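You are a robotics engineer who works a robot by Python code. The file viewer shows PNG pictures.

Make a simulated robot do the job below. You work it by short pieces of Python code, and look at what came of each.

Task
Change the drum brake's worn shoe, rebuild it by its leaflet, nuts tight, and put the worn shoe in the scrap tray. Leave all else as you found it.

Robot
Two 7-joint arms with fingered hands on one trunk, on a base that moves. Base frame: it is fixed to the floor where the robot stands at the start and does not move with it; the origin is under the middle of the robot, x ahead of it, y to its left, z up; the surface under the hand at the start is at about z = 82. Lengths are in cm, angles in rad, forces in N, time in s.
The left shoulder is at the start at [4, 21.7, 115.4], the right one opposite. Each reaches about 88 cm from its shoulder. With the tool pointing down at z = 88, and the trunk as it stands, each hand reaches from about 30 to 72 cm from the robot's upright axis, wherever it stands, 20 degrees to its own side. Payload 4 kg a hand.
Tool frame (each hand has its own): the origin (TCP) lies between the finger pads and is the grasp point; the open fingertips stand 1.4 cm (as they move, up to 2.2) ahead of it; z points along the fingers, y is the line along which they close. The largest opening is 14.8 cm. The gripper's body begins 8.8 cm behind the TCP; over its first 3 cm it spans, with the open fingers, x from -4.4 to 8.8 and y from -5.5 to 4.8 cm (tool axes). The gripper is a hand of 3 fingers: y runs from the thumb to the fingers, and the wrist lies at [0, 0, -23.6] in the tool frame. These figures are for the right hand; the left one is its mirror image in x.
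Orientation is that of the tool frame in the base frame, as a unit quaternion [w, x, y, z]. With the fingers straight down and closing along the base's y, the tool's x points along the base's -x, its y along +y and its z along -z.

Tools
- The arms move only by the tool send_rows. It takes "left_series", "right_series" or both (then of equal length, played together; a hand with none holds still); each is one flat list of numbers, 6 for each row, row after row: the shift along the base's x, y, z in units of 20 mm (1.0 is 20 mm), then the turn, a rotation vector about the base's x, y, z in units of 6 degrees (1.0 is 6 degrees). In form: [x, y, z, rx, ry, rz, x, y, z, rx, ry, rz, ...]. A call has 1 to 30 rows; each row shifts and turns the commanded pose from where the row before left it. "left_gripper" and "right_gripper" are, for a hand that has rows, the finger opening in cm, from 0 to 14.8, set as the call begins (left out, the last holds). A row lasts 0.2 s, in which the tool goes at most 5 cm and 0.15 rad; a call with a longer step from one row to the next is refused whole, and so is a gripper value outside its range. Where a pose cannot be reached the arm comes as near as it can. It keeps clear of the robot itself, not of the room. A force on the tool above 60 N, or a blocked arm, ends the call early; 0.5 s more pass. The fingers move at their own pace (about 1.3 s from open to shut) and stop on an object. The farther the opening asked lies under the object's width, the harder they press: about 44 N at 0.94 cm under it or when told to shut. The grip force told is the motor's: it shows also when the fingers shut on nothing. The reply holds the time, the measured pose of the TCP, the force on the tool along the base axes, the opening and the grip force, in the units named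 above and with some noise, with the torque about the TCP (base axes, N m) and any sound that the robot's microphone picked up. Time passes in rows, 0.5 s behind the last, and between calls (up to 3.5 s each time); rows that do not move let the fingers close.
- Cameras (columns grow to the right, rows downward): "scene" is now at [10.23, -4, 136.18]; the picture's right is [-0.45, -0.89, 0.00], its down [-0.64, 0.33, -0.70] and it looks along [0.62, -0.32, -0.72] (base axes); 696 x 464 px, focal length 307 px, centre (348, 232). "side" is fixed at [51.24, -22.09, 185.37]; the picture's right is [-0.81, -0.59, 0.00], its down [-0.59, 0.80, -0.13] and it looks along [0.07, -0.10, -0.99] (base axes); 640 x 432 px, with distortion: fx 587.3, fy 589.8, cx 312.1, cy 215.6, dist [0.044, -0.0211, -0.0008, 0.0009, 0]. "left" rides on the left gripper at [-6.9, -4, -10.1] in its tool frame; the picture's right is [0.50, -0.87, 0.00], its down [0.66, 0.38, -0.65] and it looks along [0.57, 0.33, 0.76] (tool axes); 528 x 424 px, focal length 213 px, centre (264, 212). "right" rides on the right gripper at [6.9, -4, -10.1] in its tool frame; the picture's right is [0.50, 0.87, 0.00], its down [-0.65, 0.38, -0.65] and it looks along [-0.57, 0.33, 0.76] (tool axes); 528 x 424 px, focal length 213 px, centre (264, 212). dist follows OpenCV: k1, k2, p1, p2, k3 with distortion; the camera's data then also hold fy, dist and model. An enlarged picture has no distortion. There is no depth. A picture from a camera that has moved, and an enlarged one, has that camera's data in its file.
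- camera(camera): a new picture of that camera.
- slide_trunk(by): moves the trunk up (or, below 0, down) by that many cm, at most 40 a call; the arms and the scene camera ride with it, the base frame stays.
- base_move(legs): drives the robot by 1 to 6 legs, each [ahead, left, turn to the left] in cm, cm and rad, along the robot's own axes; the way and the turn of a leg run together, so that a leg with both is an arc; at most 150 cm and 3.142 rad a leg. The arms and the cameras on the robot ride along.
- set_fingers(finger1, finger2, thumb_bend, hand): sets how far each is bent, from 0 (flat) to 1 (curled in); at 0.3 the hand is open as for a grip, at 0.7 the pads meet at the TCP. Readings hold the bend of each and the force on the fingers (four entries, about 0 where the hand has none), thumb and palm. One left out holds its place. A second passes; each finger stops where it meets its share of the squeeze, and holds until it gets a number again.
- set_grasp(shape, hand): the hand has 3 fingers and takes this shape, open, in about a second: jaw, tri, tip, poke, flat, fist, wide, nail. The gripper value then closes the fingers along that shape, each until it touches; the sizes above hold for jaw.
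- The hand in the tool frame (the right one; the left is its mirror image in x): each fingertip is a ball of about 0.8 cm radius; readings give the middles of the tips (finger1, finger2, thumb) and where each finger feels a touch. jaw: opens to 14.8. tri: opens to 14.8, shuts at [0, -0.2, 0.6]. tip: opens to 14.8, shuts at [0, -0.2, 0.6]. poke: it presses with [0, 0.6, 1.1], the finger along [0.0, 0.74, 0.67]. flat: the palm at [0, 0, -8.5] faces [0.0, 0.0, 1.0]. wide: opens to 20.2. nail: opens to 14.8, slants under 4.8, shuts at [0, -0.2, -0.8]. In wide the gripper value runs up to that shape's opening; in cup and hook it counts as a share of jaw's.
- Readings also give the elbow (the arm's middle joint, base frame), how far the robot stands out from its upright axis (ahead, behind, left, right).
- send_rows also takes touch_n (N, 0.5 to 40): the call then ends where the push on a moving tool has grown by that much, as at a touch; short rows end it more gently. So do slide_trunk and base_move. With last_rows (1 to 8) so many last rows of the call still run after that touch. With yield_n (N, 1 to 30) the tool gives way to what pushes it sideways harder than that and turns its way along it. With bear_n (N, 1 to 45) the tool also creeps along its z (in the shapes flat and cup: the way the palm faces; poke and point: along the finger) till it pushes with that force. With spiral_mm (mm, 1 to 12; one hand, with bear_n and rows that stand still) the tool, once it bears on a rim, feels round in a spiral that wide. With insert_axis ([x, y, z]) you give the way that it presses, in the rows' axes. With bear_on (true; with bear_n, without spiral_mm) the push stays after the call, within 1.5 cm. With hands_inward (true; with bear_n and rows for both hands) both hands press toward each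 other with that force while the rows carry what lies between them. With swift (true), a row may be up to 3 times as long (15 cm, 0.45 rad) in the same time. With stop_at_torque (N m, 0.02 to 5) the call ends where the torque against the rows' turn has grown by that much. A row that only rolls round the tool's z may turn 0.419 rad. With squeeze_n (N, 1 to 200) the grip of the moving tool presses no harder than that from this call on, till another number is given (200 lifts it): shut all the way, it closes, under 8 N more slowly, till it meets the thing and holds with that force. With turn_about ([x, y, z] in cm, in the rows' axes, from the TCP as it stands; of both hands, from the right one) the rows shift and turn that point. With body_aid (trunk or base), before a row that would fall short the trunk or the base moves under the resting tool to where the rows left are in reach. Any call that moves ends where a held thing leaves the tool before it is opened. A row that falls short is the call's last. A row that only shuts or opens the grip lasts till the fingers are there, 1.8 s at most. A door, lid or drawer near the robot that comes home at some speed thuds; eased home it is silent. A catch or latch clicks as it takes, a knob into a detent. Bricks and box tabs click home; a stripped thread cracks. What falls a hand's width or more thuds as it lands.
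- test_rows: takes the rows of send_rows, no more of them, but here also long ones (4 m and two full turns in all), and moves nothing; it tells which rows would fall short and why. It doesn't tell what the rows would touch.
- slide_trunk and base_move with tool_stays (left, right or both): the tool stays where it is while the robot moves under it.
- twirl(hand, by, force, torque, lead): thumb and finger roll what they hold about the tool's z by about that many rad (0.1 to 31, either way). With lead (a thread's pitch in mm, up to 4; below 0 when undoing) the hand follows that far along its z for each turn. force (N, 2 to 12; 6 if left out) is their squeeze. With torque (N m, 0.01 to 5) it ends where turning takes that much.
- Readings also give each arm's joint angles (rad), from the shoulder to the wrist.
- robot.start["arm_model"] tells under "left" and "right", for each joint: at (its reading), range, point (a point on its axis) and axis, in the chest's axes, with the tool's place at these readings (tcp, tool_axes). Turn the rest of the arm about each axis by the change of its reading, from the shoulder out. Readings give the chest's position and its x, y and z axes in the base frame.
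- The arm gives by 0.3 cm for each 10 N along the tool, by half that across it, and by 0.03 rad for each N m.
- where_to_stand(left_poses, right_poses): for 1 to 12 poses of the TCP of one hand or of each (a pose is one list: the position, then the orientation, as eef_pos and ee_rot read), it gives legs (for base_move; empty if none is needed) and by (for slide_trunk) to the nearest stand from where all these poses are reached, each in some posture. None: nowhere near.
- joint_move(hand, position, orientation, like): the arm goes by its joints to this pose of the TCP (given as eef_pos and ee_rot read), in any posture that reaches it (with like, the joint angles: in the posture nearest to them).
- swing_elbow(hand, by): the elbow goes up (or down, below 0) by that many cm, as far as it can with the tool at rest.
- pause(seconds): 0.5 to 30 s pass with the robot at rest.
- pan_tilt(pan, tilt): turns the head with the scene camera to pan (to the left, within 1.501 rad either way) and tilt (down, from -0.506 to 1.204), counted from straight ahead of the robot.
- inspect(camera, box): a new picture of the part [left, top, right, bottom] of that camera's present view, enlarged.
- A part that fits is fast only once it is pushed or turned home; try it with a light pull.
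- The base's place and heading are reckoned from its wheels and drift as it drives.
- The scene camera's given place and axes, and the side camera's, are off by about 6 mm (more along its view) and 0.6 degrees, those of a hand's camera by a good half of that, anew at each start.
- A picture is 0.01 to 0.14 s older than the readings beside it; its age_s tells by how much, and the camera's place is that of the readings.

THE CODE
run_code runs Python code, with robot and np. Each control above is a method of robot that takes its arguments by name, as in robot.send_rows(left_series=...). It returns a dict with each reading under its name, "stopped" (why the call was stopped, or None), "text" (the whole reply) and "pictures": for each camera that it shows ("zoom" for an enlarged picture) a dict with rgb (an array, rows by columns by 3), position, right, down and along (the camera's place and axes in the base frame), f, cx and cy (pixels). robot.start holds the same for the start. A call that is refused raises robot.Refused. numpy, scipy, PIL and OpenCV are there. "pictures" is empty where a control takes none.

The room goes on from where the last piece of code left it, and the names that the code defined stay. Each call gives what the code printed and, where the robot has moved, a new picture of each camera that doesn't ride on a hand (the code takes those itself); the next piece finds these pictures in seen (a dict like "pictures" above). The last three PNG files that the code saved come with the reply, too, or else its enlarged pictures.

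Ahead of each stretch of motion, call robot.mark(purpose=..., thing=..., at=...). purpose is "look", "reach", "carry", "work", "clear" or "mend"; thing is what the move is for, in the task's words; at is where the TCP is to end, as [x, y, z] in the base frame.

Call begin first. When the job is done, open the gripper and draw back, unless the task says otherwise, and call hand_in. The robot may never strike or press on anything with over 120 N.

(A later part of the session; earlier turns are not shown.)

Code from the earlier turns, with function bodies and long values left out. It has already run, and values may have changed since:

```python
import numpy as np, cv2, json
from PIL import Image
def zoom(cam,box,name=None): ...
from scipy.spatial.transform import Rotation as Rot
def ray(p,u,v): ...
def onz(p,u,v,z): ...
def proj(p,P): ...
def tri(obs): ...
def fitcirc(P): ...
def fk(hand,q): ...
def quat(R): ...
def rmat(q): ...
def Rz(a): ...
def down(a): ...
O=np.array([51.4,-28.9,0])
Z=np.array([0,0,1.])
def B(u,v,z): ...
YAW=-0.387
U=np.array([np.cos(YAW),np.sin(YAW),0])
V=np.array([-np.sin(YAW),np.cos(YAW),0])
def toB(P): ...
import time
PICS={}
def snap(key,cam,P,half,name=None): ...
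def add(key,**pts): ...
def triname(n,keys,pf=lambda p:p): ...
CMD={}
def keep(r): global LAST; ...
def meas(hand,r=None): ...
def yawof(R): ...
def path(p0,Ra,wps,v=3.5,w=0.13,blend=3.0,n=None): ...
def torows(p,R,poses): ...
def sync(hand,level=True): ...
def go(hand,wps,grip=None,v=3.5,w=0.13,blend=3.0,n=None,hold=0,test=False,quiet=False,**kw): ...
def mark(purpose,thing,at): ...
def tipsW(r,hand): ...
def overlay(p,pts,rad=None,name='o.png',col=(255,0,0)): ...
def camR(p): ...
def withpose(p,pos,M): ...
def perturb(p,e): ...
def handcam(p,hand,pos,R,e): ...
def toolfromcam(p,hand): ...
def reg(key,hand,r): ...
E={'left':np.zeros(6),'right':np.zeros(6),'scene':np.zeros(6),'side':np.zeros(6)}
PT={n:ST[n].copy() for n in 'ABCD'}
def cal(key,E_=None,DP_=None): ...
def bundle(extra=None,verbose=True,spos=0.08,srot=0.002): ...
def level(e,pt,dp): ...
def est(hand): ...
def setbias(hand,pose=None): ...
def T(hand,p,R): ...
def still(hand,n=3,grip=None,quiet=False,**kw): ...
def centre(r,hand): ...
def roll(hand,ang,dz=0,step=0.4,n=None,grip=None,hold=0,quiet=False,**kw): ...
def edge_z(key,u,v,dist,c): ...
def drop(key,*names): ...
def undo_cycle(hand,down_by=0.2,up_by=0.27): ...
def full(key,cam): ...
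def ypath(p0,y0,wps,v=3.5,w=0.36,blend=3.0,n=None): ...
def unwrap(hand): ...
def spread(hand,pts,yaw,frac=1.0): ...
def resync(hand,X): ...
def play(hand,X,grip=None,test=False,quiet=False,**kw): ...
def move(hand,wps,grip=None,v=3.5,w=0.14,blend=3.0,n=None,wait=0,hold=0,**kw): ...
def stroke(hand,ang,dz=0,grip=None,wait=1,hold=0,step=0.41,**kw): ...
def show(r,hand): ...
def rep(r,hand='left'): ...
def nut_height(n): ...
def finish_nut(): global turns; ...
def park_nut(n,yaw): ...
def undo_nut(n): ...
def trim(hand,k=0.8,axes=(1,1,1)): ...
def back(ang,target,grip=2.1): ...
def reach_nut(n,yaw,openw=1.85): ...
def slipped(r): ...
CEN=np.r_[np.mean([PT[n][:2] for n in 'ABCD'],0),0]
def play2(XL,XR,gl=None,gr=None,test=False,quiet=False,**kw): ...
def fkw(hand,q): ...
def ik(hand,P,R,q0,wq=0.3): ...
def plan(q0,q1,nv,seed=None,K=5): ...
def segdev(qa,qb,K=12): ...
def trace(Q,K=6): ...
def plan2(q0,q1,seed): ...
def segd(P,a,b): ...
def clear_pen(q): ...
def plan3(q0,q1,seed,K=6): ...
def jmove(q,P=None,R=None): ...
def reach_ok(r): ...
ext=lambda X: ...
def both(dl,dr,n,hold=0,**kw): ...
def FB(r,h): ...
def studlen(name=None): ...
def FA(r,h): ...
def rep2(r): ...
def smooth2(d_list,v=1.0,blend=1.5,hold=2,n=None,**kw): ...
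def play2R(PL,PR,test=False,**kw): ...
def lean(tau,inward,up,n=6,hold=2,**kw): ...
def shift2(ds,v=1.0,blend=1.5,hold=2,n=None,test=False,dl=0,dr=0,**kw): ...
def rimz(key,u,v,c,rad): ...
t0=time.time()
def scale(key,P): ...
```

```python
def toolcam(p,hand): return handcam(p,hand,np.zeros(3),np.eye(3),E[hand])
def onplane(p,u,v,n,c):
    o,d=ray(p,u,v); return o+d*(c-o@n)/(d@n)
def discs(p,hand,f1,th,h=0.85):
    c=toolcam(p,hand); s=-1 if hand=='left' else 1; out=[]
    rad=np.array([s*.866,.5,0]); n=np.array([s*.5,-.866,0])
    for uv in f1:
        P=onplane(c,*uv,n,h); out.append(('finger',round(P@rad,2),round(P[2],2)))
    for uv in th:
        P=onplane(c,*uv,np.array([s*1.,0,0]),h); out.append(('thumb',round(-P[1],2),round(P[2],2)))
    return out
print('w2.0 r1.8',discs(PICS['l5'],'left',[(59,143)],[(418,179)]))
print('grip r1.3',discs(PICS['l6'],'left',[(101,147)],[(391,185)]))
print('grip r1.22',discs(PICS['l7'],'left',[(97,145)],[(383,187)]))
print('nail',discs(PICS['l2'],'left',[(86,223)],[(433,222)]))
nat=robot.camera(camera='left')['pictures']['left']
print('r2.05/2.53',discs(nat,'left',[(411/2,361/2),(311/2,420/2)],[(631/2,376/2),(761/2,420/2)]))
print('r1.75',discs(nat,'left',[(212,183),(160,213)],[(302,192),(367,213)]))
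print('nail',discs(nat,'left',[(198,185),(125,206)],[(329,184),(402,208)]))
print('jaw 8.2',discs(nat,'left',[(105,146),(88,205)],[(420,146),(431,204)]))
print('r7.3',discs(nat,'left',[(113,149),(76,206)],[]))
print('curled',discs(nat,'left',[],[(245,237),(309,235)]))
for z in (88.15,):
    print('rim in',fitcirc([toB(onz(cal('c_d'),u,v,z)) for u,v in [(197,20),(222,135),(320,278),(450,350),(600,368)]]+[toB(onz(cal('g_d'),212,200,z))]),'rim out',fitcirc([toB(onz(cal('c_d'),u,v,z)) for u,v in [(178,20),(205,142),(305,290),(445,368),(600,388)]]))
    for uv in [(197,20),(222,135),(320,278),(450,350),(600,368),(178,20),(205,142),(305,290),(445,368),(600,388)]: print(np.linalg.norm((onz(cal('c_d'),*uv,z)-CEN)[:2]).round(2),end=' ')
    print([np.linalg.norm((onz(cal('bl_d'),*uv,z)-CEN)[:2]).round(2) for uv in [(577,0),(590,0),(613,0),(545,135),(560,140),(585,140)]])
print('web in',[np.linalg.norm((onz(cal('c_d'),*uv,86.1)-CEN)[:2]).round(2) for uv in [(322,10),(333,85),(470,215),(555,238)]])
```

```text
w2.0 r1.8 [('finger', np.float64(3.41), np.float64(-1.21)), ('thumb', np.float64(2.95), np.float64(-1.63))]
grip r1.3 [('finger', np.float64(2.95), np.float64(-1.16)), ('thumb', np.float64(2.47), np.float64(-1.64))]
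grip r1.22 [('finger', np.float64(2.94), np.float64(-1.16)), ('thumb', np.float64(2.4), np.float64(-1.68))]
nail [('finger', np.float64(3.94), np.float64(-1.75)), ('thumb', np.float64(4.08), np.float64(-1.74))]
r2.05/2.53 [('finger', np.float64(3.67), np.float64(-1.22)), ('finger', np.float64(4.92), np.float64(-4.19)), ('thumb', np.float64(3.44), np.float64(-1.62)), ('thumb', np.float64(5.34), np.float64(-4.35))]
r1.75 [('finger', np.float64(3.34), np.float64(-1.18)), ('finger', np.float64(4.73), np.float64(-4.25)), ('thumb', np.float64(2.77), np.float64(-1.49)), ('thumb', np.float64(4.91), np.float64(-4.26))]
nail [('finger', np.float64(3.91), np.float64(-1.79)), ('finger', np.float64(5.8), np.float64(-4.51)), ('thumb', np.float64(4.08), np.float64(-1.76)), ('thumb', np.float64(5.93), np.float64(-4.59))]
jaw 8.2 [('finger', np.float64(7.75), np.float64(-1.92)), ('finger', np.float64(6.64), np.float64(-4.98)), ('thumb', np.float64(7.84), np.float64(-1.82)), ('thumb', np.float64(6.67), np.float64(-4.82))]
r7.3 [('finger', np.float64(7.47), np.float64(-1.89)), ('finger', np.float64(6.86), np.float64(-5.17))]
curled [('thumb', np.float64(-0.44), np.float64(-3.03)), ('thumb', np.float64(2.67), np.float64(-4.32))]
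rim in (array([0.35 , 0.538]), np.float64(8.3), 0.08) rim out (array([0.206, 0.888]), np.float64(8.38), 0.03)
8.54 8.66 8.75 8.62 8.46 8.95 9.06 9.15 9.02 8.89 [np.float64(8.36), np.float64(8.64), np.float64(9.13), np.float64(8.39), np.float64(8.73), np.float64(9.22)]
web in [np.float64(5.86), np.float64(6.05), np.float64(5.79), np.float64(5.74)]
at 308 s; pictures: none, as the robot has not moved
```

```python
C0=toB(CEN)[:2]+[0.01,0.04]   # brake centre in bench coordinates
def sd_box2(dx,dz):
    return np.where((dx>0)|(dz>0),np.hypot(np.maximum(dx,0),np.maximum(dz,0)),np.maximum(dx,dz))
def sd_cyl(P,c,r,z0,z1):
    return sd_box2(np.hypot(P[:,0]-c[0],P[:,1]-c[1])-r,np.maximum(z0-P[:,2],P[:,2]-z1))
def sd_arc(P,s,r0,r1,z0,z1,a0):
    x,y=P[:,0],s*P[:,1]; r=np.hypot(x,y); a=np.arctan2(y,np.abs(x))
    dr=np.maximum(r0-r,r-r1); da=np.radians(a0)-a
    dh=np.where(da>0,np.hypot(np.maximum(np.maximum(r0-r*np.cos(da),r*np.cos(da)-r1),0),r*np.sin(np.minimum(da,1.57))),dr)
    return sd_box2(dh,np.maximum(z0-P[:,2],P[:,2]-z1))
def sd_box(P,lo_,hi_):
    d=np.maximum(np.array(lo_)-P,P-np.array(hi_)); return np.where((d>0).any(1),np.linalg.norm(np.maximum(d,0),axis=1),d.max(1))
OB={'flange':lambda P:sd_cyl(P,(0,0),3.55,89.6,90.25),'hubcol':lambda P:sd_cyl(P,(0,0),2.0,84,89.6),
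 'studs':lambda P:sd_cyl(np.c_[np.abs(P[:,:2]),P[:,2]],(1.83,1.83),0.4,90,92.45),
 'rimL':lambda P:sd_arc(P,1,8.45,9.2,84.5,88.15,15),'rimR':lambda P:sd_arc(P,-1,8.4,9.2,84.5,88.15,15),
 'webL':lambda P:sd_arc(P,1,5.8,8.45,85.7,86.1,19),'webR':lambda P:sd_arc(P,-1,5.8,8.45,85.7,86.1,19),
 'wcyl':lambda P:sd_box2(np.hypot(P[:,0]-7.55,P[:,2]-85.8)-0.82,np.abs(P[:,1])-1.85),
 'anchor':lambda P:sd_box(P,(-8.4,-1.8,84),(-6.75,1.8,85.9)),
 'posts':lambda P:sd_cyl(np.c_[np.abs(P[:,:2]),P[:,2]],(5.76,3.38),0.25,86,88),
 'plate':lambda P:sd_cyl(P,(0,0),11.05,83.5,84.1)}
LEV_A=np.array([-3.6,-0.77])/np.hypot(3.6,0.77)
def levframe(P): 
    d=P[:,:2]-[0,6.6]; return np.c_[d@LEV_A,d@[-LEV_A[1],LEV_A[0]],P[:,2]]
EXTRA={'lever':lambda P:np.minimum(sd_box(levframe(P),(0,-.6,86.1),(4.2,.6,86.55)),sd_box(levframe(P),(3.2,-.6,86.1),(4.2,.6,87.5))),
       'pin':lambda P:sd_cyl(P,(0,6.6),0.25,84,88.5)}
def chain(r,thumb):
    f=np.clip((r-1.8)/5.5,0,1)
    if thumb: J=[(r,0.6),(r+1.1-0.95*f,-1.6-0.3*f),(r+3.15-3.6*f,-4.28-0.8*f),(3.6,-9.3)]
    else: J=[(r,0.6),(r+1.63-1.46*f,-1.18-0.7*f),(r+3.0-3.45*f,-4.25-0.85*f),(3.6,-9.3)]
    J=np.array(J); return np.vstack([J[i]+(J[i+1]-J[i])*np.linspace(0,1,7,endpoint=False)[:,None] for i in range(3)])
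def handpts(p,R,rs):
    out=[]
    for d,r,th in zip(([-.866,.5],[.866,.5],[0,-1]),rs,(0,0,1)):
        c=chain(r,th); out.append(p+np.c_[c[:,0]*d[0],c[:,0]*d[1],c[:,1]]@R.T)
    return out
def Rb(thumbdir,lean_dir=0,lean_=0):
    """tool axes in bench coordinates: thumb toward bench angle thumbdir (deg); wrist leaning toward lean_dir by lean_ (deg)"""
    a=np.radians(lean_dir); return Rot.from_rotvec(np.radians(lean_)*np.array([-np.sin(a),np.cos(a),0])).as_matrix()@down(np.radians(thumbdir+90))
def clearance(p,R,rs,extra=(),skip=()):
    F=handpts(np.array(p,float),R,rs); out={}
    for n,f in list(OB.items())+[(e,EXTRA[e]) for e in extra]:
        if n in skip: continue
        d=[f(x).min()-0.8 for x in F]; out[n]=(min(d),int(np.argmin(d)))
    return out
def worst(c,k=3): return [(n,round(float(d),2),i) for n,(d,i) in sorted(c.items(),key=lambda x:x[1][0])[:k]]
def search(ctr,rad,zlo,zhi,extra=(),leans=(0,5,10,15,20,25),opn=0.3,top=4):
    res=[]
    for td in range(0,360,10):
        for ln in leans:
            for ld in ([0] if ln==0 else range(0,360,30)):
                R=Rb(td,ld,ln); r=rad+0.8-0.1
                tips=np.array([[-.866*r,.5*r,0],[.866*r,.5*r,0],[0,-r,0]])@R.T
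                if np.ptp(tips[:,2])>zhi-zlo: continue
                for zc in np.linspace(zlo-tips[:,2].min(),zhi-tips[:,2].max(),2):
                    p=np.r_[ctr,zc]-0.6*R[:,2]
                    c1=clearance(p,R,[r+opn]*3,extra); m=min(v[0] for v in c1.values()); res.append((m,td,ld,ln,round(zc,2),worst(c1)))
    res.sort(key=lambda x:-x[0]); seen_=set()
    for x in res:
        if x[3] in seen_: continue
        seen_.add(x[3]); print(round(x[0],2),x[1:])
t0=time.time()
print('cup');search((0,6.6),0.89,87.95,88.5,['lever'],leans=(0,5,10,13))
print('spring');search((0,6.6),0.65,86.95,87.75,['lever'],leans=(0,5,10,15,20))
print(time.time()-t0)
```

```text
cup
-0.28 (260, 30, 10, np.float64(88.32), [('flange', -0.28, 2), ('rimL', -0.23, 1), ('studs', 0.76, 2)])
-0.3 (260, 60, 5, np.float64(88.37), [('flange', -0.3, 2), ('rimL', -0.26, 1), ('studs', 0.33, 2)])
-0.38 (90, 270, 13, np.float64(88.14), [('rimL', -0.38, 2), ('lever', 0.51, 0), ('flange', 0.96, 1)])
-0.42 (0, 0, 0, np.float64(88.5), [('rimL', -0.42, 0), ('flange', -0.37, 1), ('studs', -0.2, 1)])
spring
-0.47 (270, 90, 5, np.float64(87.63), [('flange', -0.47, 2), ('rimL', -0.42, 0), ('lever', 0.33, 1)])
-0.5 (260, 30, 10, np.float64(87.6), [('rimL', -0.5, 1), ('flange', -0.42, 2), ('webL', 0.42, 0)])
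-0.52 (100, 270, 20, np.float64(87.3), [('rimL', -0.52, 2), ('lever', -0.4, 0), ('flange', -0.14, 0)])
-0.56 (60, 0, 0, np.float64(87.75), [('rimL', -0.56, 2), ('flange', -0.43, 1), ('studs', -0.28, 1)])
-0.57 (70, 300, 15, np.float64(87.53), [('rimL', -0.57, 2), ('flange', -0.26, 1), ('webL', 0.25, 1)])
13.796367645263672
at 308 s; pictures: none, as the robot has not moved
```

```python
zoom('side',[325,10,372,42],'a.png'); zoom('scene',[418,116,454,140],'b.png'); zoom('side',[205,92,245,128],'c.png')
for nm,u,z,td,ld in (('green',5.76,87.4,0,0),('blue',-5.76,86.75,180,180),('strut',5.76,86.6,0,0)):
    s=1 if td==0 else -1
    for ln in (0,5,10):
        R=Rb(td,ld,ln)
        for r,off in ((2.2,0.47),(1.45,0.35)):
            p=np.array([u,0,z])+off*R[:,1]-0.6*R[:,2]
            print(nm,ln,r,worst(clearance(p,R,[r]*3),4))
```

```text
green 0 2.2 [('wcyl', -0.02, 2), ('flange', 0.4, 1), ('webL', 0.97, 0), ('webR', 0.97, 1)]
green 0 1.45 [('wcyl', 0.12, 2), ('flange', 0.37, 1), ('webL', 0.85, 0), ('webR', 0.85, 1)]
green 5 2.2 [('wcyl', -0.17, 2), ('flange', 0.49, 1), ('posts', 1.01, 0), ('webL', 1.07, 0)]
green 5 1.45 [('wcyl', 0.04, 2), ('flange', 0.51, 1), ('webL', 0.92, 0), ('webR', 0.92, 1)]
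green 10 2.2 [('wcyl', -0.32, 2), ('flange', 0.57, 1), ('posts', 0.96, 0), ('webL', 1.16, 0)]
green 10 1.45 [('wcyl', -0.04, 2), ('flange', 0.64, 1), ('posts', 0.96, 0), ('webL', 1.0, 0)]
blue 0 2.2 [('anchor', 0.05, 2), ('flange', 0.46, 1), ('webR', 0.56, 0), ('webL', 0.56, 1)]
blue 0 1.45 [('anchor', 0.05, 2), ('webR', 0.41, 0), ('webL', 0.41, 1), ('flange', 0.41, 1)]
blue 5 2.2 [('anchor', -0.1, 2), ('flange', 0.6, 1), ('webR', 0.63, 0), ('webL', 0.63, 1)]
blue 5 1.45 [('anchor', -0.05, 2), ('webR', 0.46, 0), ('webL', 0.46, 1), ('flange', 0.59, 1)]
blue 10 2.2 [('anchor', -0.25, 2), ('webL', 0.69, 1), ('webR', 0.69, 0), ('flange', 0.72, 1)]
blue 10 1.45 [('anchor', -0.14, 2), ('webR', 0.51, 0), ('webL', 0.51, 1), ('flange', 0.74, 1)]
strut 0 2.2 [('wcyl', -0.82, 2), ('flange', 0.48, 1), ('webL', 0.5, 0), ('webR', 0.5, 1)]
strut 0 1.45 [('wcyl', -0.56, 2), ('webL', 0.34, 0), ('webR', 0.34, 1), ('flange', 0.43, 1)]
strut 5 2.2 [('wcyl', -0.97, 2), ('webL', 0.55, 0), ('webR', 0.55, 1), ('flange', 0.62, 1)]
strut 5 1.45 [('wcyl', -0.63, 2), ('webL', 0.38, 0), ('webR', 0.38, 1), ('flange', 0.6, 1)]
strut 10 2.2 [('wcyl', -1.11, 2), ('webL', 0.61, 0), ('webR', 0.61, 1), ('flange', 0.75, 1)]
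strut 10 1.45 [('wcyl', -0.69, 2), ('webL', 0.42, 0), ('webR', 0.42, 1), ('posts', 0.75, 0)]
at 308 s; pictures: a.png, b.png, c.png
```

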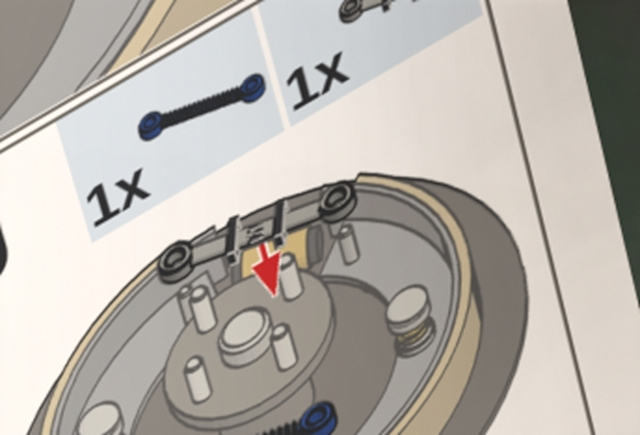

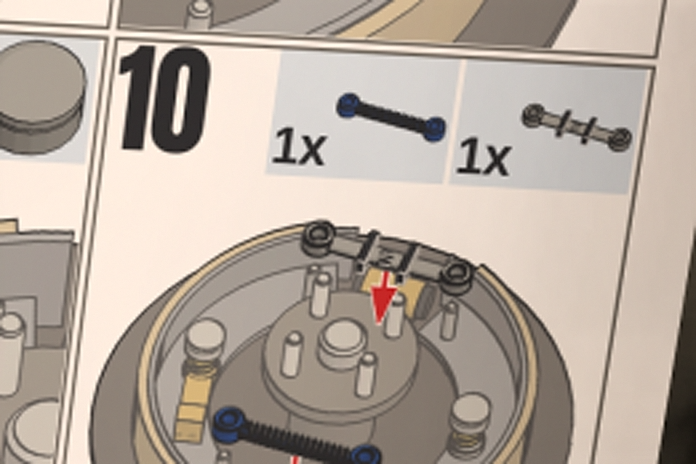

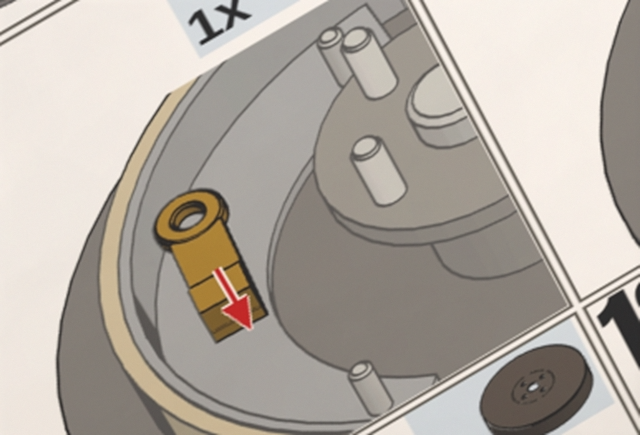

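```python
YG=YAW+np.pi/2
mid=(PT['pFL']+PT['pFR'])/2
tg=np.r_[(mid-0.47*U)[:2],88.0]
print(trim('left'))
mark('reach','green spring',tg)
r=move('left',[(tg+[0,0,8]+3*V,YG),(tg+[0,0,5.8],None)],grip=2.85,hold=2)
snap('l21','left',mid,95,'a.png'); reg('l21','left',r)
for n in ('pFL','pFR','A','B','cup'): print(n,proj(cal('l21'),PT[n]))
p=robot.camera(camera='left')['pictures']['left'];Image.fromarray(p['rgb']).resize((1056,848),Image.LANCZOS).save('b.png')
```

```text
[ 0.174 -0.105  0.167]
t=311.2 left pos[ 56.68 -30.68  93.94] B[ 5.561  0.344 93.94 ] yaw 1.188 tilt[0. 0.] F[-0.9, 0.1, 0.5] mF[-0.3, 0.01, 0.11] T[0.01, 0.04, -0.01] w 2.91 gf 0.0  
   tips [[-1.93, 1.04, 0.61], [1.95, 1.1, 0.58], [-0.03, -2.1, 0.62]] ff [0.1, 0.0, 0.0, 0.0, 0.0, 0.1] touch None q [1.627, 0.321, -1.581, 1.431, -2.145, 1.929, 0.499]
pFL [[201.656 114.359]]
pFR [[313.099 301.707]]
A [[173.509 414.073]]
B [[ 88.318 320.582]]
cup [[-59.599 126.625]]
at 311 s; pictures: scene, side, a.png, b.png
```

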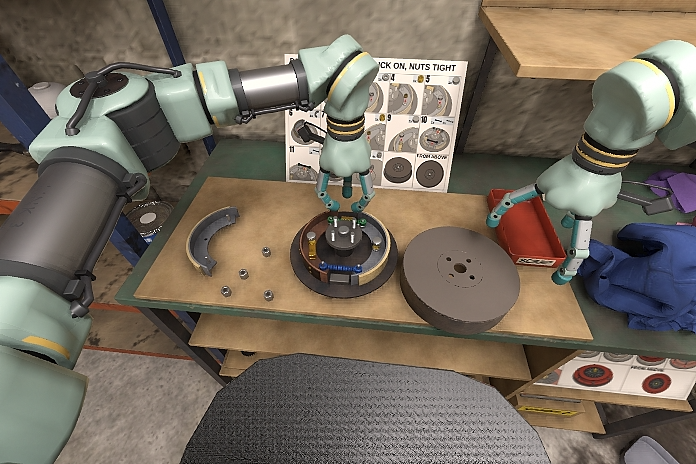

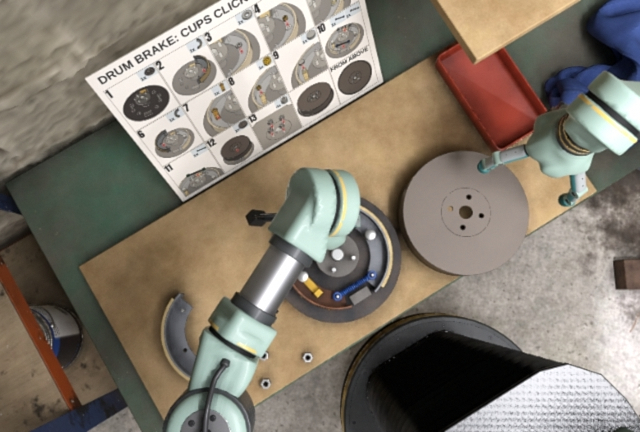

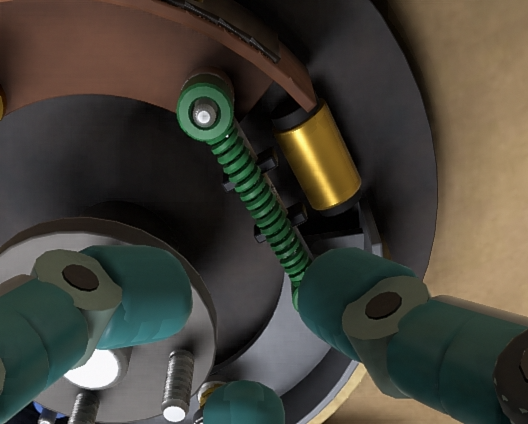

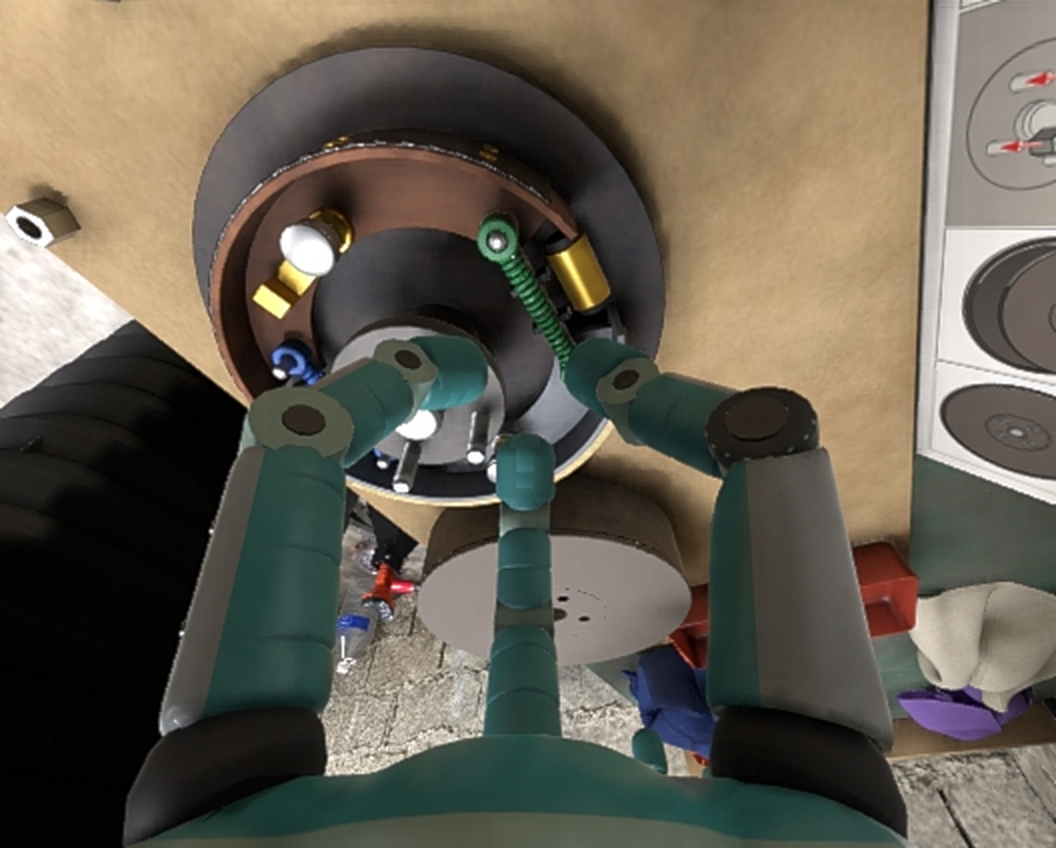

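```python
add('l21',pFL=(204,117),A=(174,414))
print(trim('left',0.7))
r=move('left',[(tg+[0,0,1.2],None),(tg,None)],v=[1.0,0.4],touch_n=3)
snap('l22','left',mid,95,'a.png'); reg('l22','left',r)
if not r['stopped']:
    mark('work','green spring',tg)
    r=still('left',3,grip=0,squeeze_n=8); print(centre(r,'left'))
    snap('t','left',mid,95,'b.png'); snap('t','scene',mid,35,'c.png')
```

```text
[-0.03   0.094  0.052]
t=314.4 left pos[ 56.76 -30.83  87.86] B[ 5.692  0.236 87.86 ] yaw 1.188 tilt[0. 0.] F[-1.0, 0.2, -0.1] mFNone T[0.0, -0.03, 0.01] w 2.91 gf 0.1  
   tips [[-1.93, 1.04, 0.61], [1.95, 1.1, 0.58], [-0.03, -2.1, 0.62]] ff [0.1, 0.1, 0.0, 0.0, 0.1, 0.0] touch None q [1.52, 0.316, -1.6, 1.421, -2.192, 1.834, 0.543]
t=316.1 left pos[ 56.71 -30.83  87.87] B[ 5.646  0.217 87.87 ] yaw 1.188 tilt[0. 0.] F[-0.7, -0.9, 1.3] mF[-0.41, -0.1, 0.75] T[-0.05, 0.02, 0.0] w 1.26 gf 6.6  
   tips [[-0.45, 0.3, 0.23], [0.85, 0.53, 0.5], [-0.04, -1.29, 0.41]] ff [3.3, 5.7, 0.1, 0.0, 5.5, 0.1] touch [[-0.1, 0.1, 0.32], [0.64, 0.27, 1.07], [0.01, -1.13, 0.8]] q [1.52, 0.316, -1.6, 1.421, -2.19, 1.834, 0.543]
(array([ 0.335, -0.346]), np.float64(0.21600856246679245))
at 316 s; pictures: scene, side, a.png, b.png, c.png
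```

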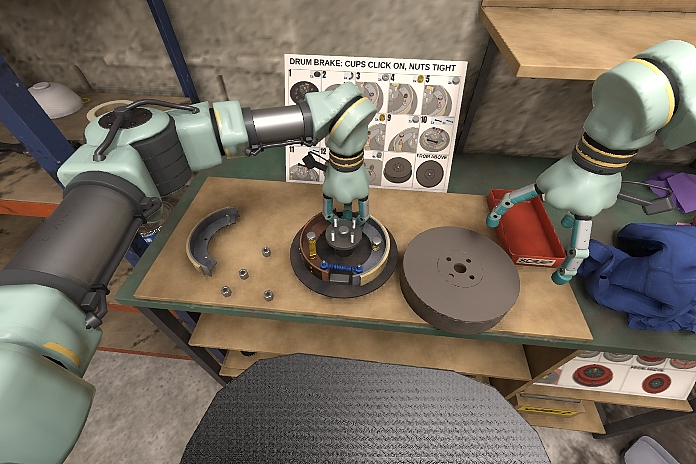

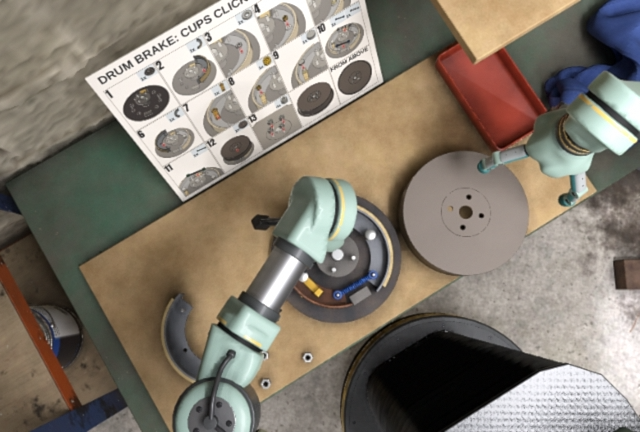

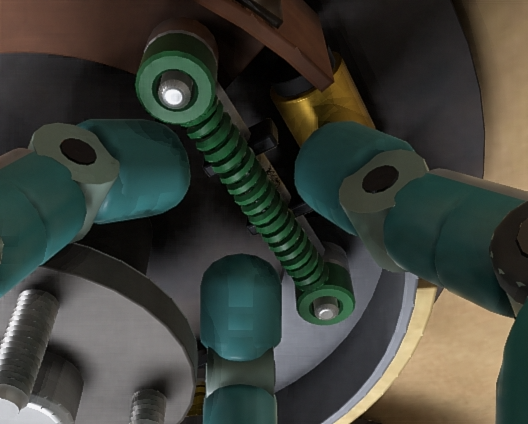

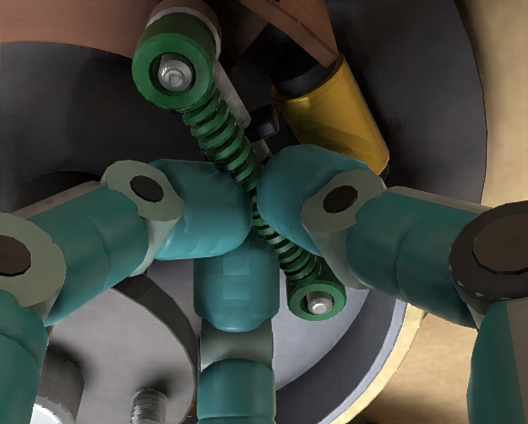

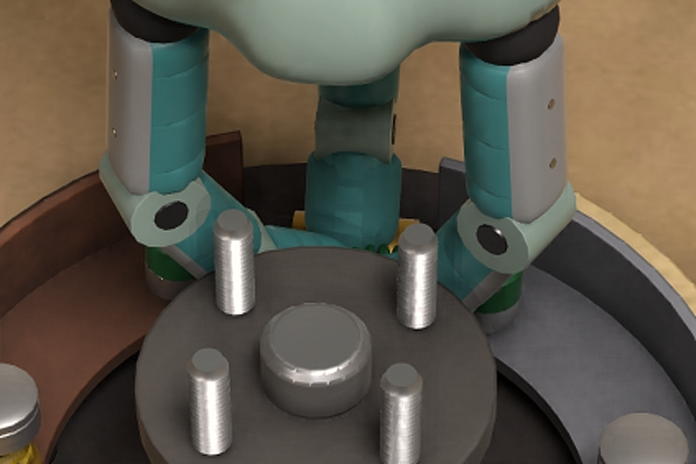

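```python
add('l22',pFL=(173,95),pFR=(327,313),B=(12,396))
mark('carry','green spring',tg+[0,0,0.6])
r=move('left',[(tg+[0,0,0.6],None)],v=0.3,hold=2,touch_n=4)
snap('t','left',mid,80,'b.png'); snap('t2','scene',mid,35,'c.png')
```

```text
t=317.7 left pos[ 56.81 -30.84  88.36] B[ 5.742  0.245 88.36 ] yaw 1.188 tilt[0. 0.] F[-0.5, -0.1, 0.1] mF[-0.02, -0.43, -0.43] T[0.01, 0.03, -0.01] w 0.95 gf 4.5  
   tips [[-0.58, 0.33, 0.35], [0.73, 0.38, 0.47], [-0.03, -1.22, 0.48]] ff [0.0, 0.0, 0.1, 0.0, 2.3, 0.1] touch [None, None, [-0.06, -0.85, 0.71]] q [1.51, 0.316, -1.574, 1.419, -2.218, 1.862, 0.527]
at 318 s; pictures: scene, side, b.png, c.png
```

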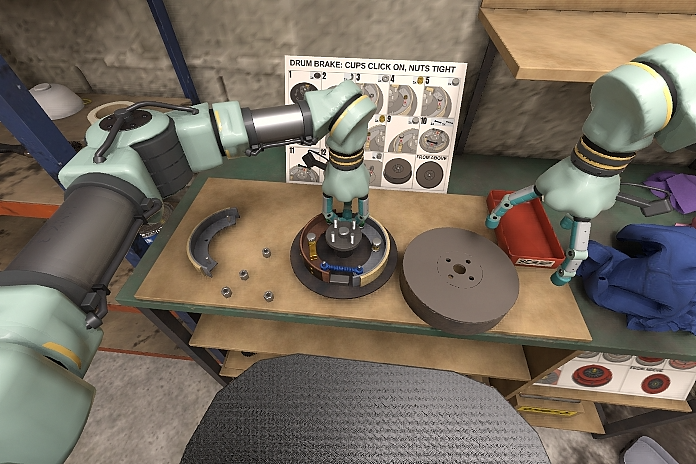

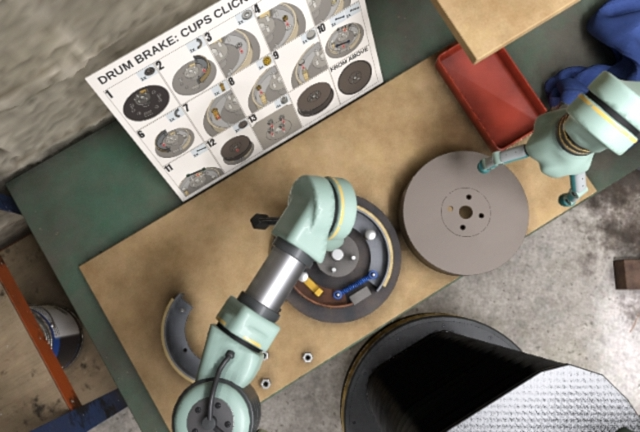

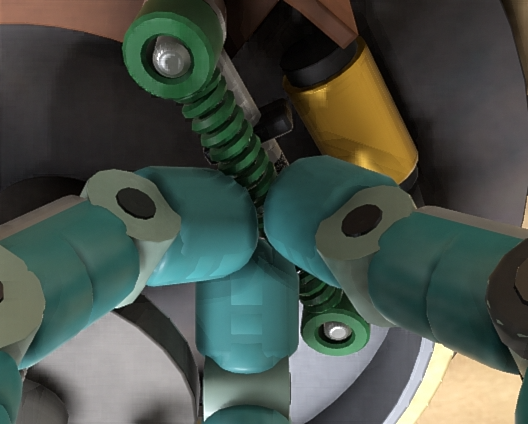

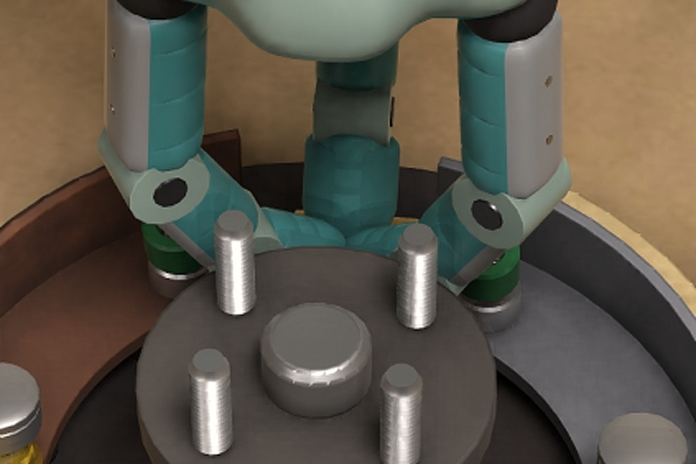

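```python
bundle(level,verbose=False)
for n in ('pFL','pFR'): print(n,toB(PT[n]))
c=cal('l22'); uu=(toB(PT['pFL'])[0]+toB(PT['pFR'])[0])/2
def onU(c,u,v,uval): return toB(onplane(c,u,v,U,O@U+uval))
for uv in ((211,128),(243,186),(272,231),(305,272)): print('coil',onU(c,*uv,uu))
print('eye top',onU(c,175,86,uu),onU(c,325,303,uu))
im=Image.fromarray(c['rgb']).crop((130,10,390,340)).resize((1040,1320),Image.LANCZOS); im.save('a.png')
im=Image.fromarray(PICS['l21']['rgb']).crop((160,50,390,290)).resize((920,960),Image.LANCZOS); im.save('b.png')
```

```text
pFL [ 6.129  3.635 88.042]
pFR [ 6.132 -3.143 88.048]
coil [ 6.13   2.41  87.414]
coil [ 6.13   1.067 87.816]
coil [ 6.13  -0.256 87.929]
coil [ 6.13  -2.01  87.658]
eye top [ 6.13   3.675 87.769] [ 6.13  -3.173 87.739]
at 318 s; pictures: a.png, b.png
```

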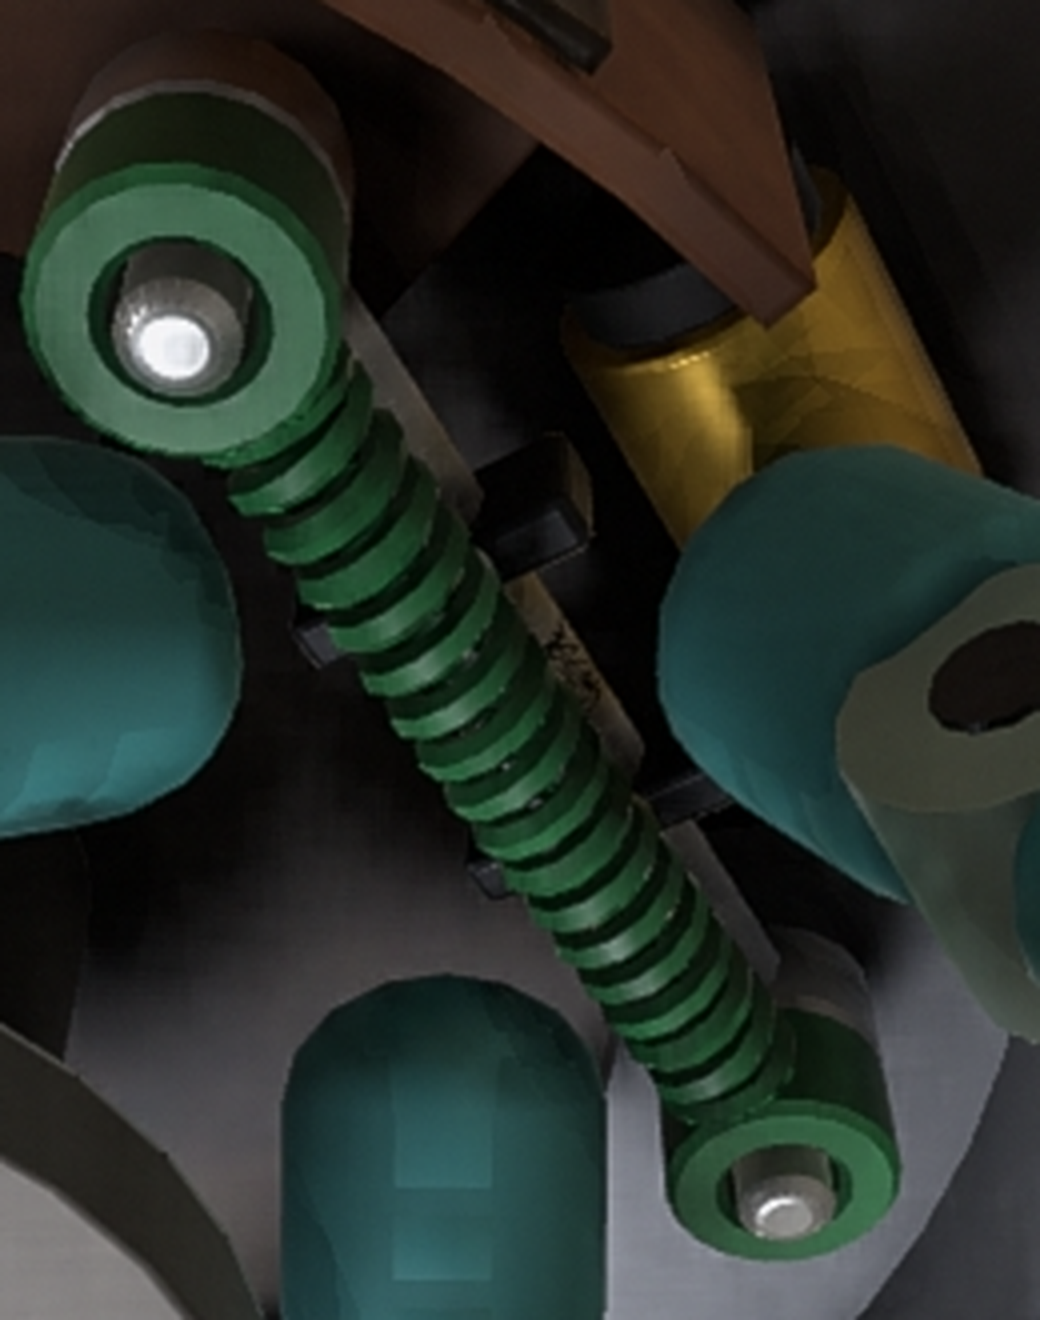

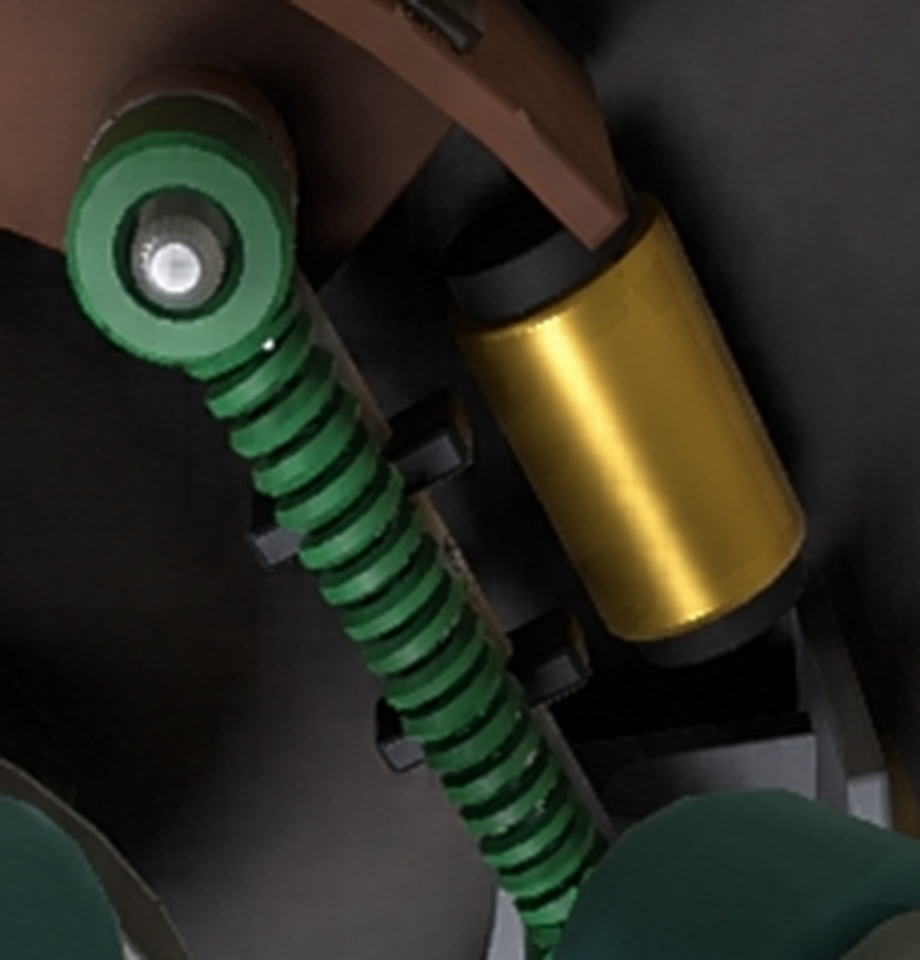

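```python
def rod(u0,z0,r):
    return lambda P: np.hypot(np.hypot(P[:,0]-u0,P[:,2]-z0),np.maximum(np.abs(P[:,1])-2.3,0))-r
EXTRA.update(gcoil=rod(5.76,87.27,0.44),bar=lambda P:np.minimum(sd_box(P,(5.4,-2.7,86.1),(6.12,2.7,86.78)),sd_box(np.c_[P[:,0],np.abs(P[:,1]),P[:,2]],(4.9,.83,86.1),(6.62,1.13,86.78))),bcoil=rod(-5.76,86.58,0.44))
def scan(ctr,r,z,extra,skip=(),leans=(0,),top=5):
    res=[]
    for td in range(0,360,10):
        for ln in leans:
            for ld in ([0] if ln==0 else range(0,360,45)):
                R=Rb(td,ld,ln); p=np.r_[ctr,z]-0.6*R[:,2]; c=clearance(p,R,[r]*3,extra,skip); res.append((round(float(min(v[0] for v in c.values())),2),td,ld,ln,worst(c)))
    res.sort(key=lambda x:-x[0])
    for x in res[:top]: print('  ',x)
for nm,ctr,z,ex,sk in (('green L',(5.76,3.38),87.4,['gcoil','bar'],['posts']),('strut L',(5.76,3.38),86.72,['bar'],['posts','webL']),('blue L',(-5.76,3.38),86.75,['bcoil','lever'],['posts','webL']),('blue R',(-5.76,-3.38),86.75,['bcoil'],['posts','webR'])):
    for r in (1.7,1.3):
        print(nm,r); scan(ctr,r,z,ex,sk,top=3)
```

```text
green L 1.7
   (-0.76, 210, 0, 0, [('flange', -0.76, 2), ('studs', -0.57, 2), ('rimL', -0.51, 1)])
   (-0.76, 220, 0, 0, [('rimL', -0.76, 0), ('flange', -0.68, 2), ('gcoil', 0.07, 2)])
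   (-0.8, 230, 0, 0, [('rimL', -0.8, 0), ('flange', -0.63, 2), ('gcoil', -0.14, 2)])
green L 1.3
   (-0.55, 220, 0, 0, [('flange', -0.55, 2), ('rimL', -0.48, 0), ('gcoil', -0.21, 2)])
   (-0.58, 0, 0, 0, [('gcoil', -0.58, 1), ('rimL', -0.53, 2), ('flange', -0.27, 1)])
   (-0.58, 60, 0, 0, [('gcoil', -0.58, 1), ('rimL', -0.53, 2), ('flange', -0.24, 0)])
strut L 1.7
   (-0.97, 0, 0, 0, [('rimL', -0.97, 2), ('flange', -0.64, 1), ('bar', -0.31, 1)])
   (-0.98, 60, 0, 0, [('rimL', -0.98, 2), ('flange', -0.59, 0), ('bar', -0.31, 1)])
   (-0.98, 210, 0, 0, [('flange', -0.98, 2), ('rimL', -0.85, 1), ('studs', -0.57, 2)])
strut L 1.3
   (-0.75, 0, 0, 0, [('rimL', -0.75, 2), ('bar', -0.51, 1), ('flange', -0.44, 1)])
   (-0.76, 60, 0, 0, [('rimL', -0.76, 2), ('bar', -0.51, 1), ('flange', -0.4, 0)])
   (-0.8, 70, 0, 0, [('flange', -0.8, 0), ('rimL', -0.65, 2), ('studs', -0.36, 0)])
blue L 1.7
   (-0.95, 320, 0, 0, [('flange', -0.95, 2), ('rimL', -0.95, 1), ('bcoil', 0.07, 2)])
   (-0.95, 330, 0, 0, [('flange', -0.95, 2), ('rimL', -0.85, 0), ('studs', -0.57, 2)])
   (-0.97, 180, 0, 0, [('rimL', -0.97, 2), ('flange', -0.64, 0), ('bcoil', -0.37, 0)])
blue L 1.3
   (-0.75, 180, 0, 0, [('rimL', -0.75, 2), ('bcoil', -0.57, 0), ('flange', -0.44, 0)])
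   (-0.76, 120, 0, 0, [('rimL', -0.76, 2), ('bcoil', -0.57, 0), ('flange', -0.4, 1)])
   (-0.77, 110, 0, 0, [('flange', -0.77, 1), ('rimL', -0.62, 2), ('bcoil', -0.38, 0)])
blue R 1.7
   (-0.95, 30, 0, 0, [('flange', -0.95, 2), ('rimR', -0.9, 1), ('studs', -0.57, 2)])
   (-1.0, 40, 0, 0, [('rimR', -1.0, 0), ('flange', -0.95, 2), ('bcoil', 0.07, 2)])
   (-1.02, 180, 0, 0, [('rimR', -1.02, 2), ('flange', -0.64, 1), ('bcoil', -0.37, 1)])
blue R 1.3
   (-0.77, 250, 0, 0, [('flange', -0.77, 0), ('rimR', -0.66, 2), ('bcoil', -0.38, 1)])
   (-0.78, 170, 0, 0, [('flange', -0.78, 1), ('rimR', -0.64, 2), ('bcoil', -0.38, 1)])
   (-0.8, 180, 0, 0, [('rimR', -0.8, 2), ('bcoil', -0.57, 1), ('flange', -0.44, 1)])
at 318 s; pictures: none, as the robot has not moved
```

```python
mid=(PT['pFL']+PT['pFR'])/2
tg=np.r_[(mid-0.15*U)[:2],87.74]
print(trim('left',0.7))
mark('mend','green spring',tg)
r=move('left',[(CMD['left'][0]+[0,0,-0.35],None)],n=2,quiet=True)
r=move('left',[(tg+[0,0,0.25],None),(tg,None)],grip=2.85,wait=2,v=0.15,hold=2,touch_n=4)
snap('t','left',mid,80,'a.png'); print(est('left')[0],tg)
```

```text
[ 0.037 -0.082 -0.147]
t=321.2 left pos[ 57.09 -30.99  87.58] B[ 6.058  0.212 87.58 ] yaw 1.188 tilt[0. 0.] F[0.1, -0.8, -0.3] mF[0.26, -0.09, 0.19] T[0.0, -0.01, -0.01] w 2.74 gf 0.1  
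   tips [[-1.85, 1.12, 0.58], [1.92, 1.11, 0.59], [0.0, -2.13, 0.61]] ff [0.1, 0.0, 0.0, 0.0, 0.0, 0.1] touch None q [1.499, 0.311, -1.578, 1.403, -2.222, 1.85, 0.522]
[ 57.068 -30.996  87.631] [ 57.031 -30.93   87.74 ]
at 321 s; pictures: scene, side, a.png
```

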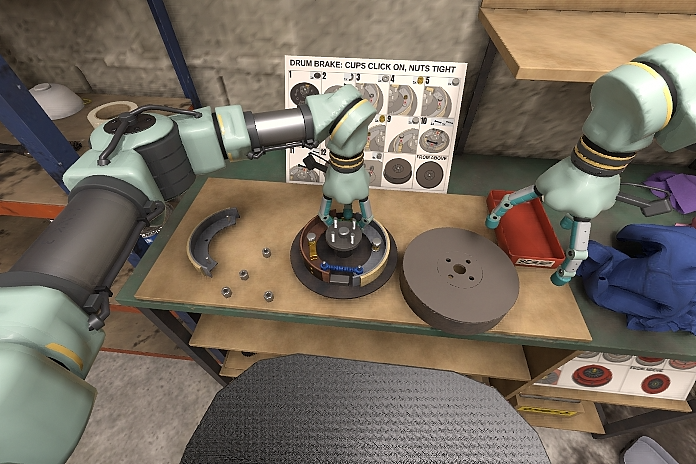

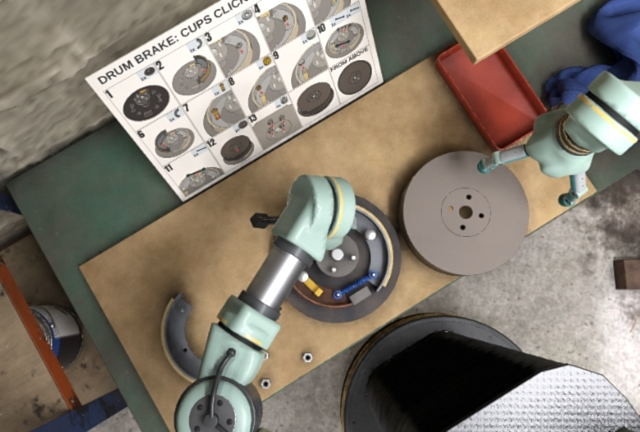

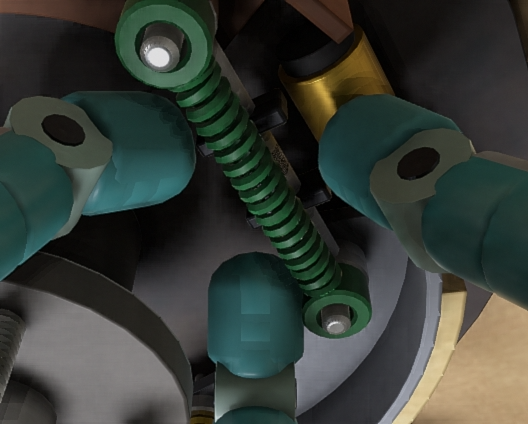

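```python
mark('work','green spring',tg)
r=keep(robot.set_fingers(thumb_bend=0.76,hand='left')); show(r,'left'); print(r['left_bend'])
snap('t','left',mid,80,'a.png');
```

```text
t=322.6 left pos[ 57.09 -31.02  87.62] B[ 6.069  0.184 87.62 ] yaw 1.187 tilt[ 0.001 -0.002] F[3.0, -1.0, -0.4] mF[0.98, -0.54, 0.1] T[0.01, -0.01, 0.0] w 1.43 gf 3.1  
   tips [[-1.85, 1.12, 0.58], [2.0, 1.15, 0.53], [-0.02, -1.15, 0.59]] ff [0.5, 1.1, 0.0, 0.1, 4.9, 0.1] touch [[-1.71, 0.46, 0.79], [2.0, 0.62, 0.66], [0.01, -0.52, 0.58]] q [1.499, 0.311, -1.578, 1.403, -2.222, 1.85, 0.522]
[0.62, 0.62, 0.69]
at 323 s; pictures: scene, side, a.png
```

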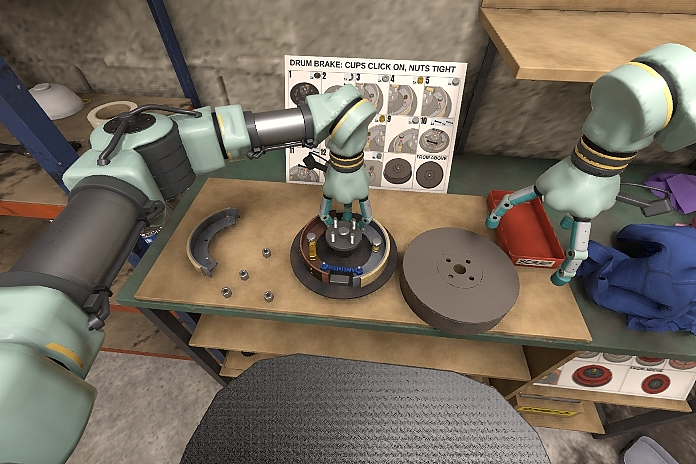

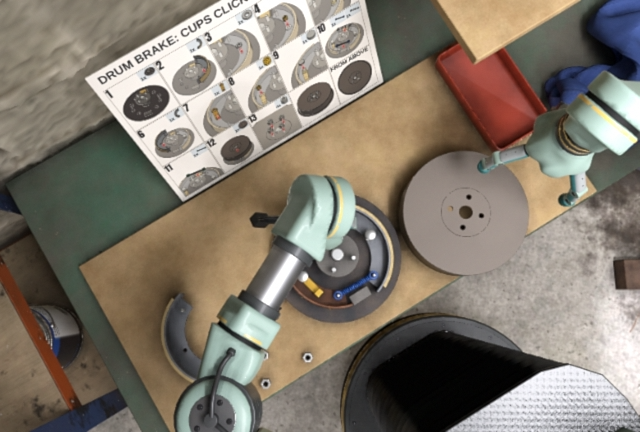

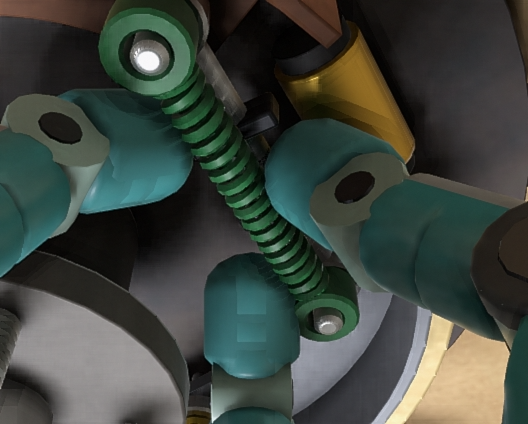

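```python
mark('carry','green spring',tg+[0,0,0.7])
p=CMD['left'][0]
r=move('left',[(p+0.22*U,None),(p+0.22*U+0.7*Z,None)],v=0.2,blend=0.1,hold=2,touch_n=5)
snap('t','left',mid,80,'a.png'); snap('t2','scene',mid,35,'c.png');
```

```text
t=324.6 left pos[ 57.31 -31.05  88.49] B[ 6.284  0.24  88.49 ] yaw 1.187 tilt[0. 0.] F[0.0, 0.0, 0.0] mF[0.28, -1.21, -0.51] T[0.03, 0.01, -0.05] w 1.41 gf 4.8  
   tips [[-1.86, 1.23, 0.66], [2.01, 1.37, 0.68], [0.06, -0.87, 0.5]] ff [1.3, 2.2, 0.0, 0.0, 4.1, 0.0] touch [[-1.97, 0.63, 0.68], [2.06, 0.71, 0.58], [0.01, -0.3, 0.52]] q [1.513, 0.309, -1.578, 1.393, -2.213, 1.859, 0.508]
at 325 s; pictures: scene, side, a.png, c.png
```

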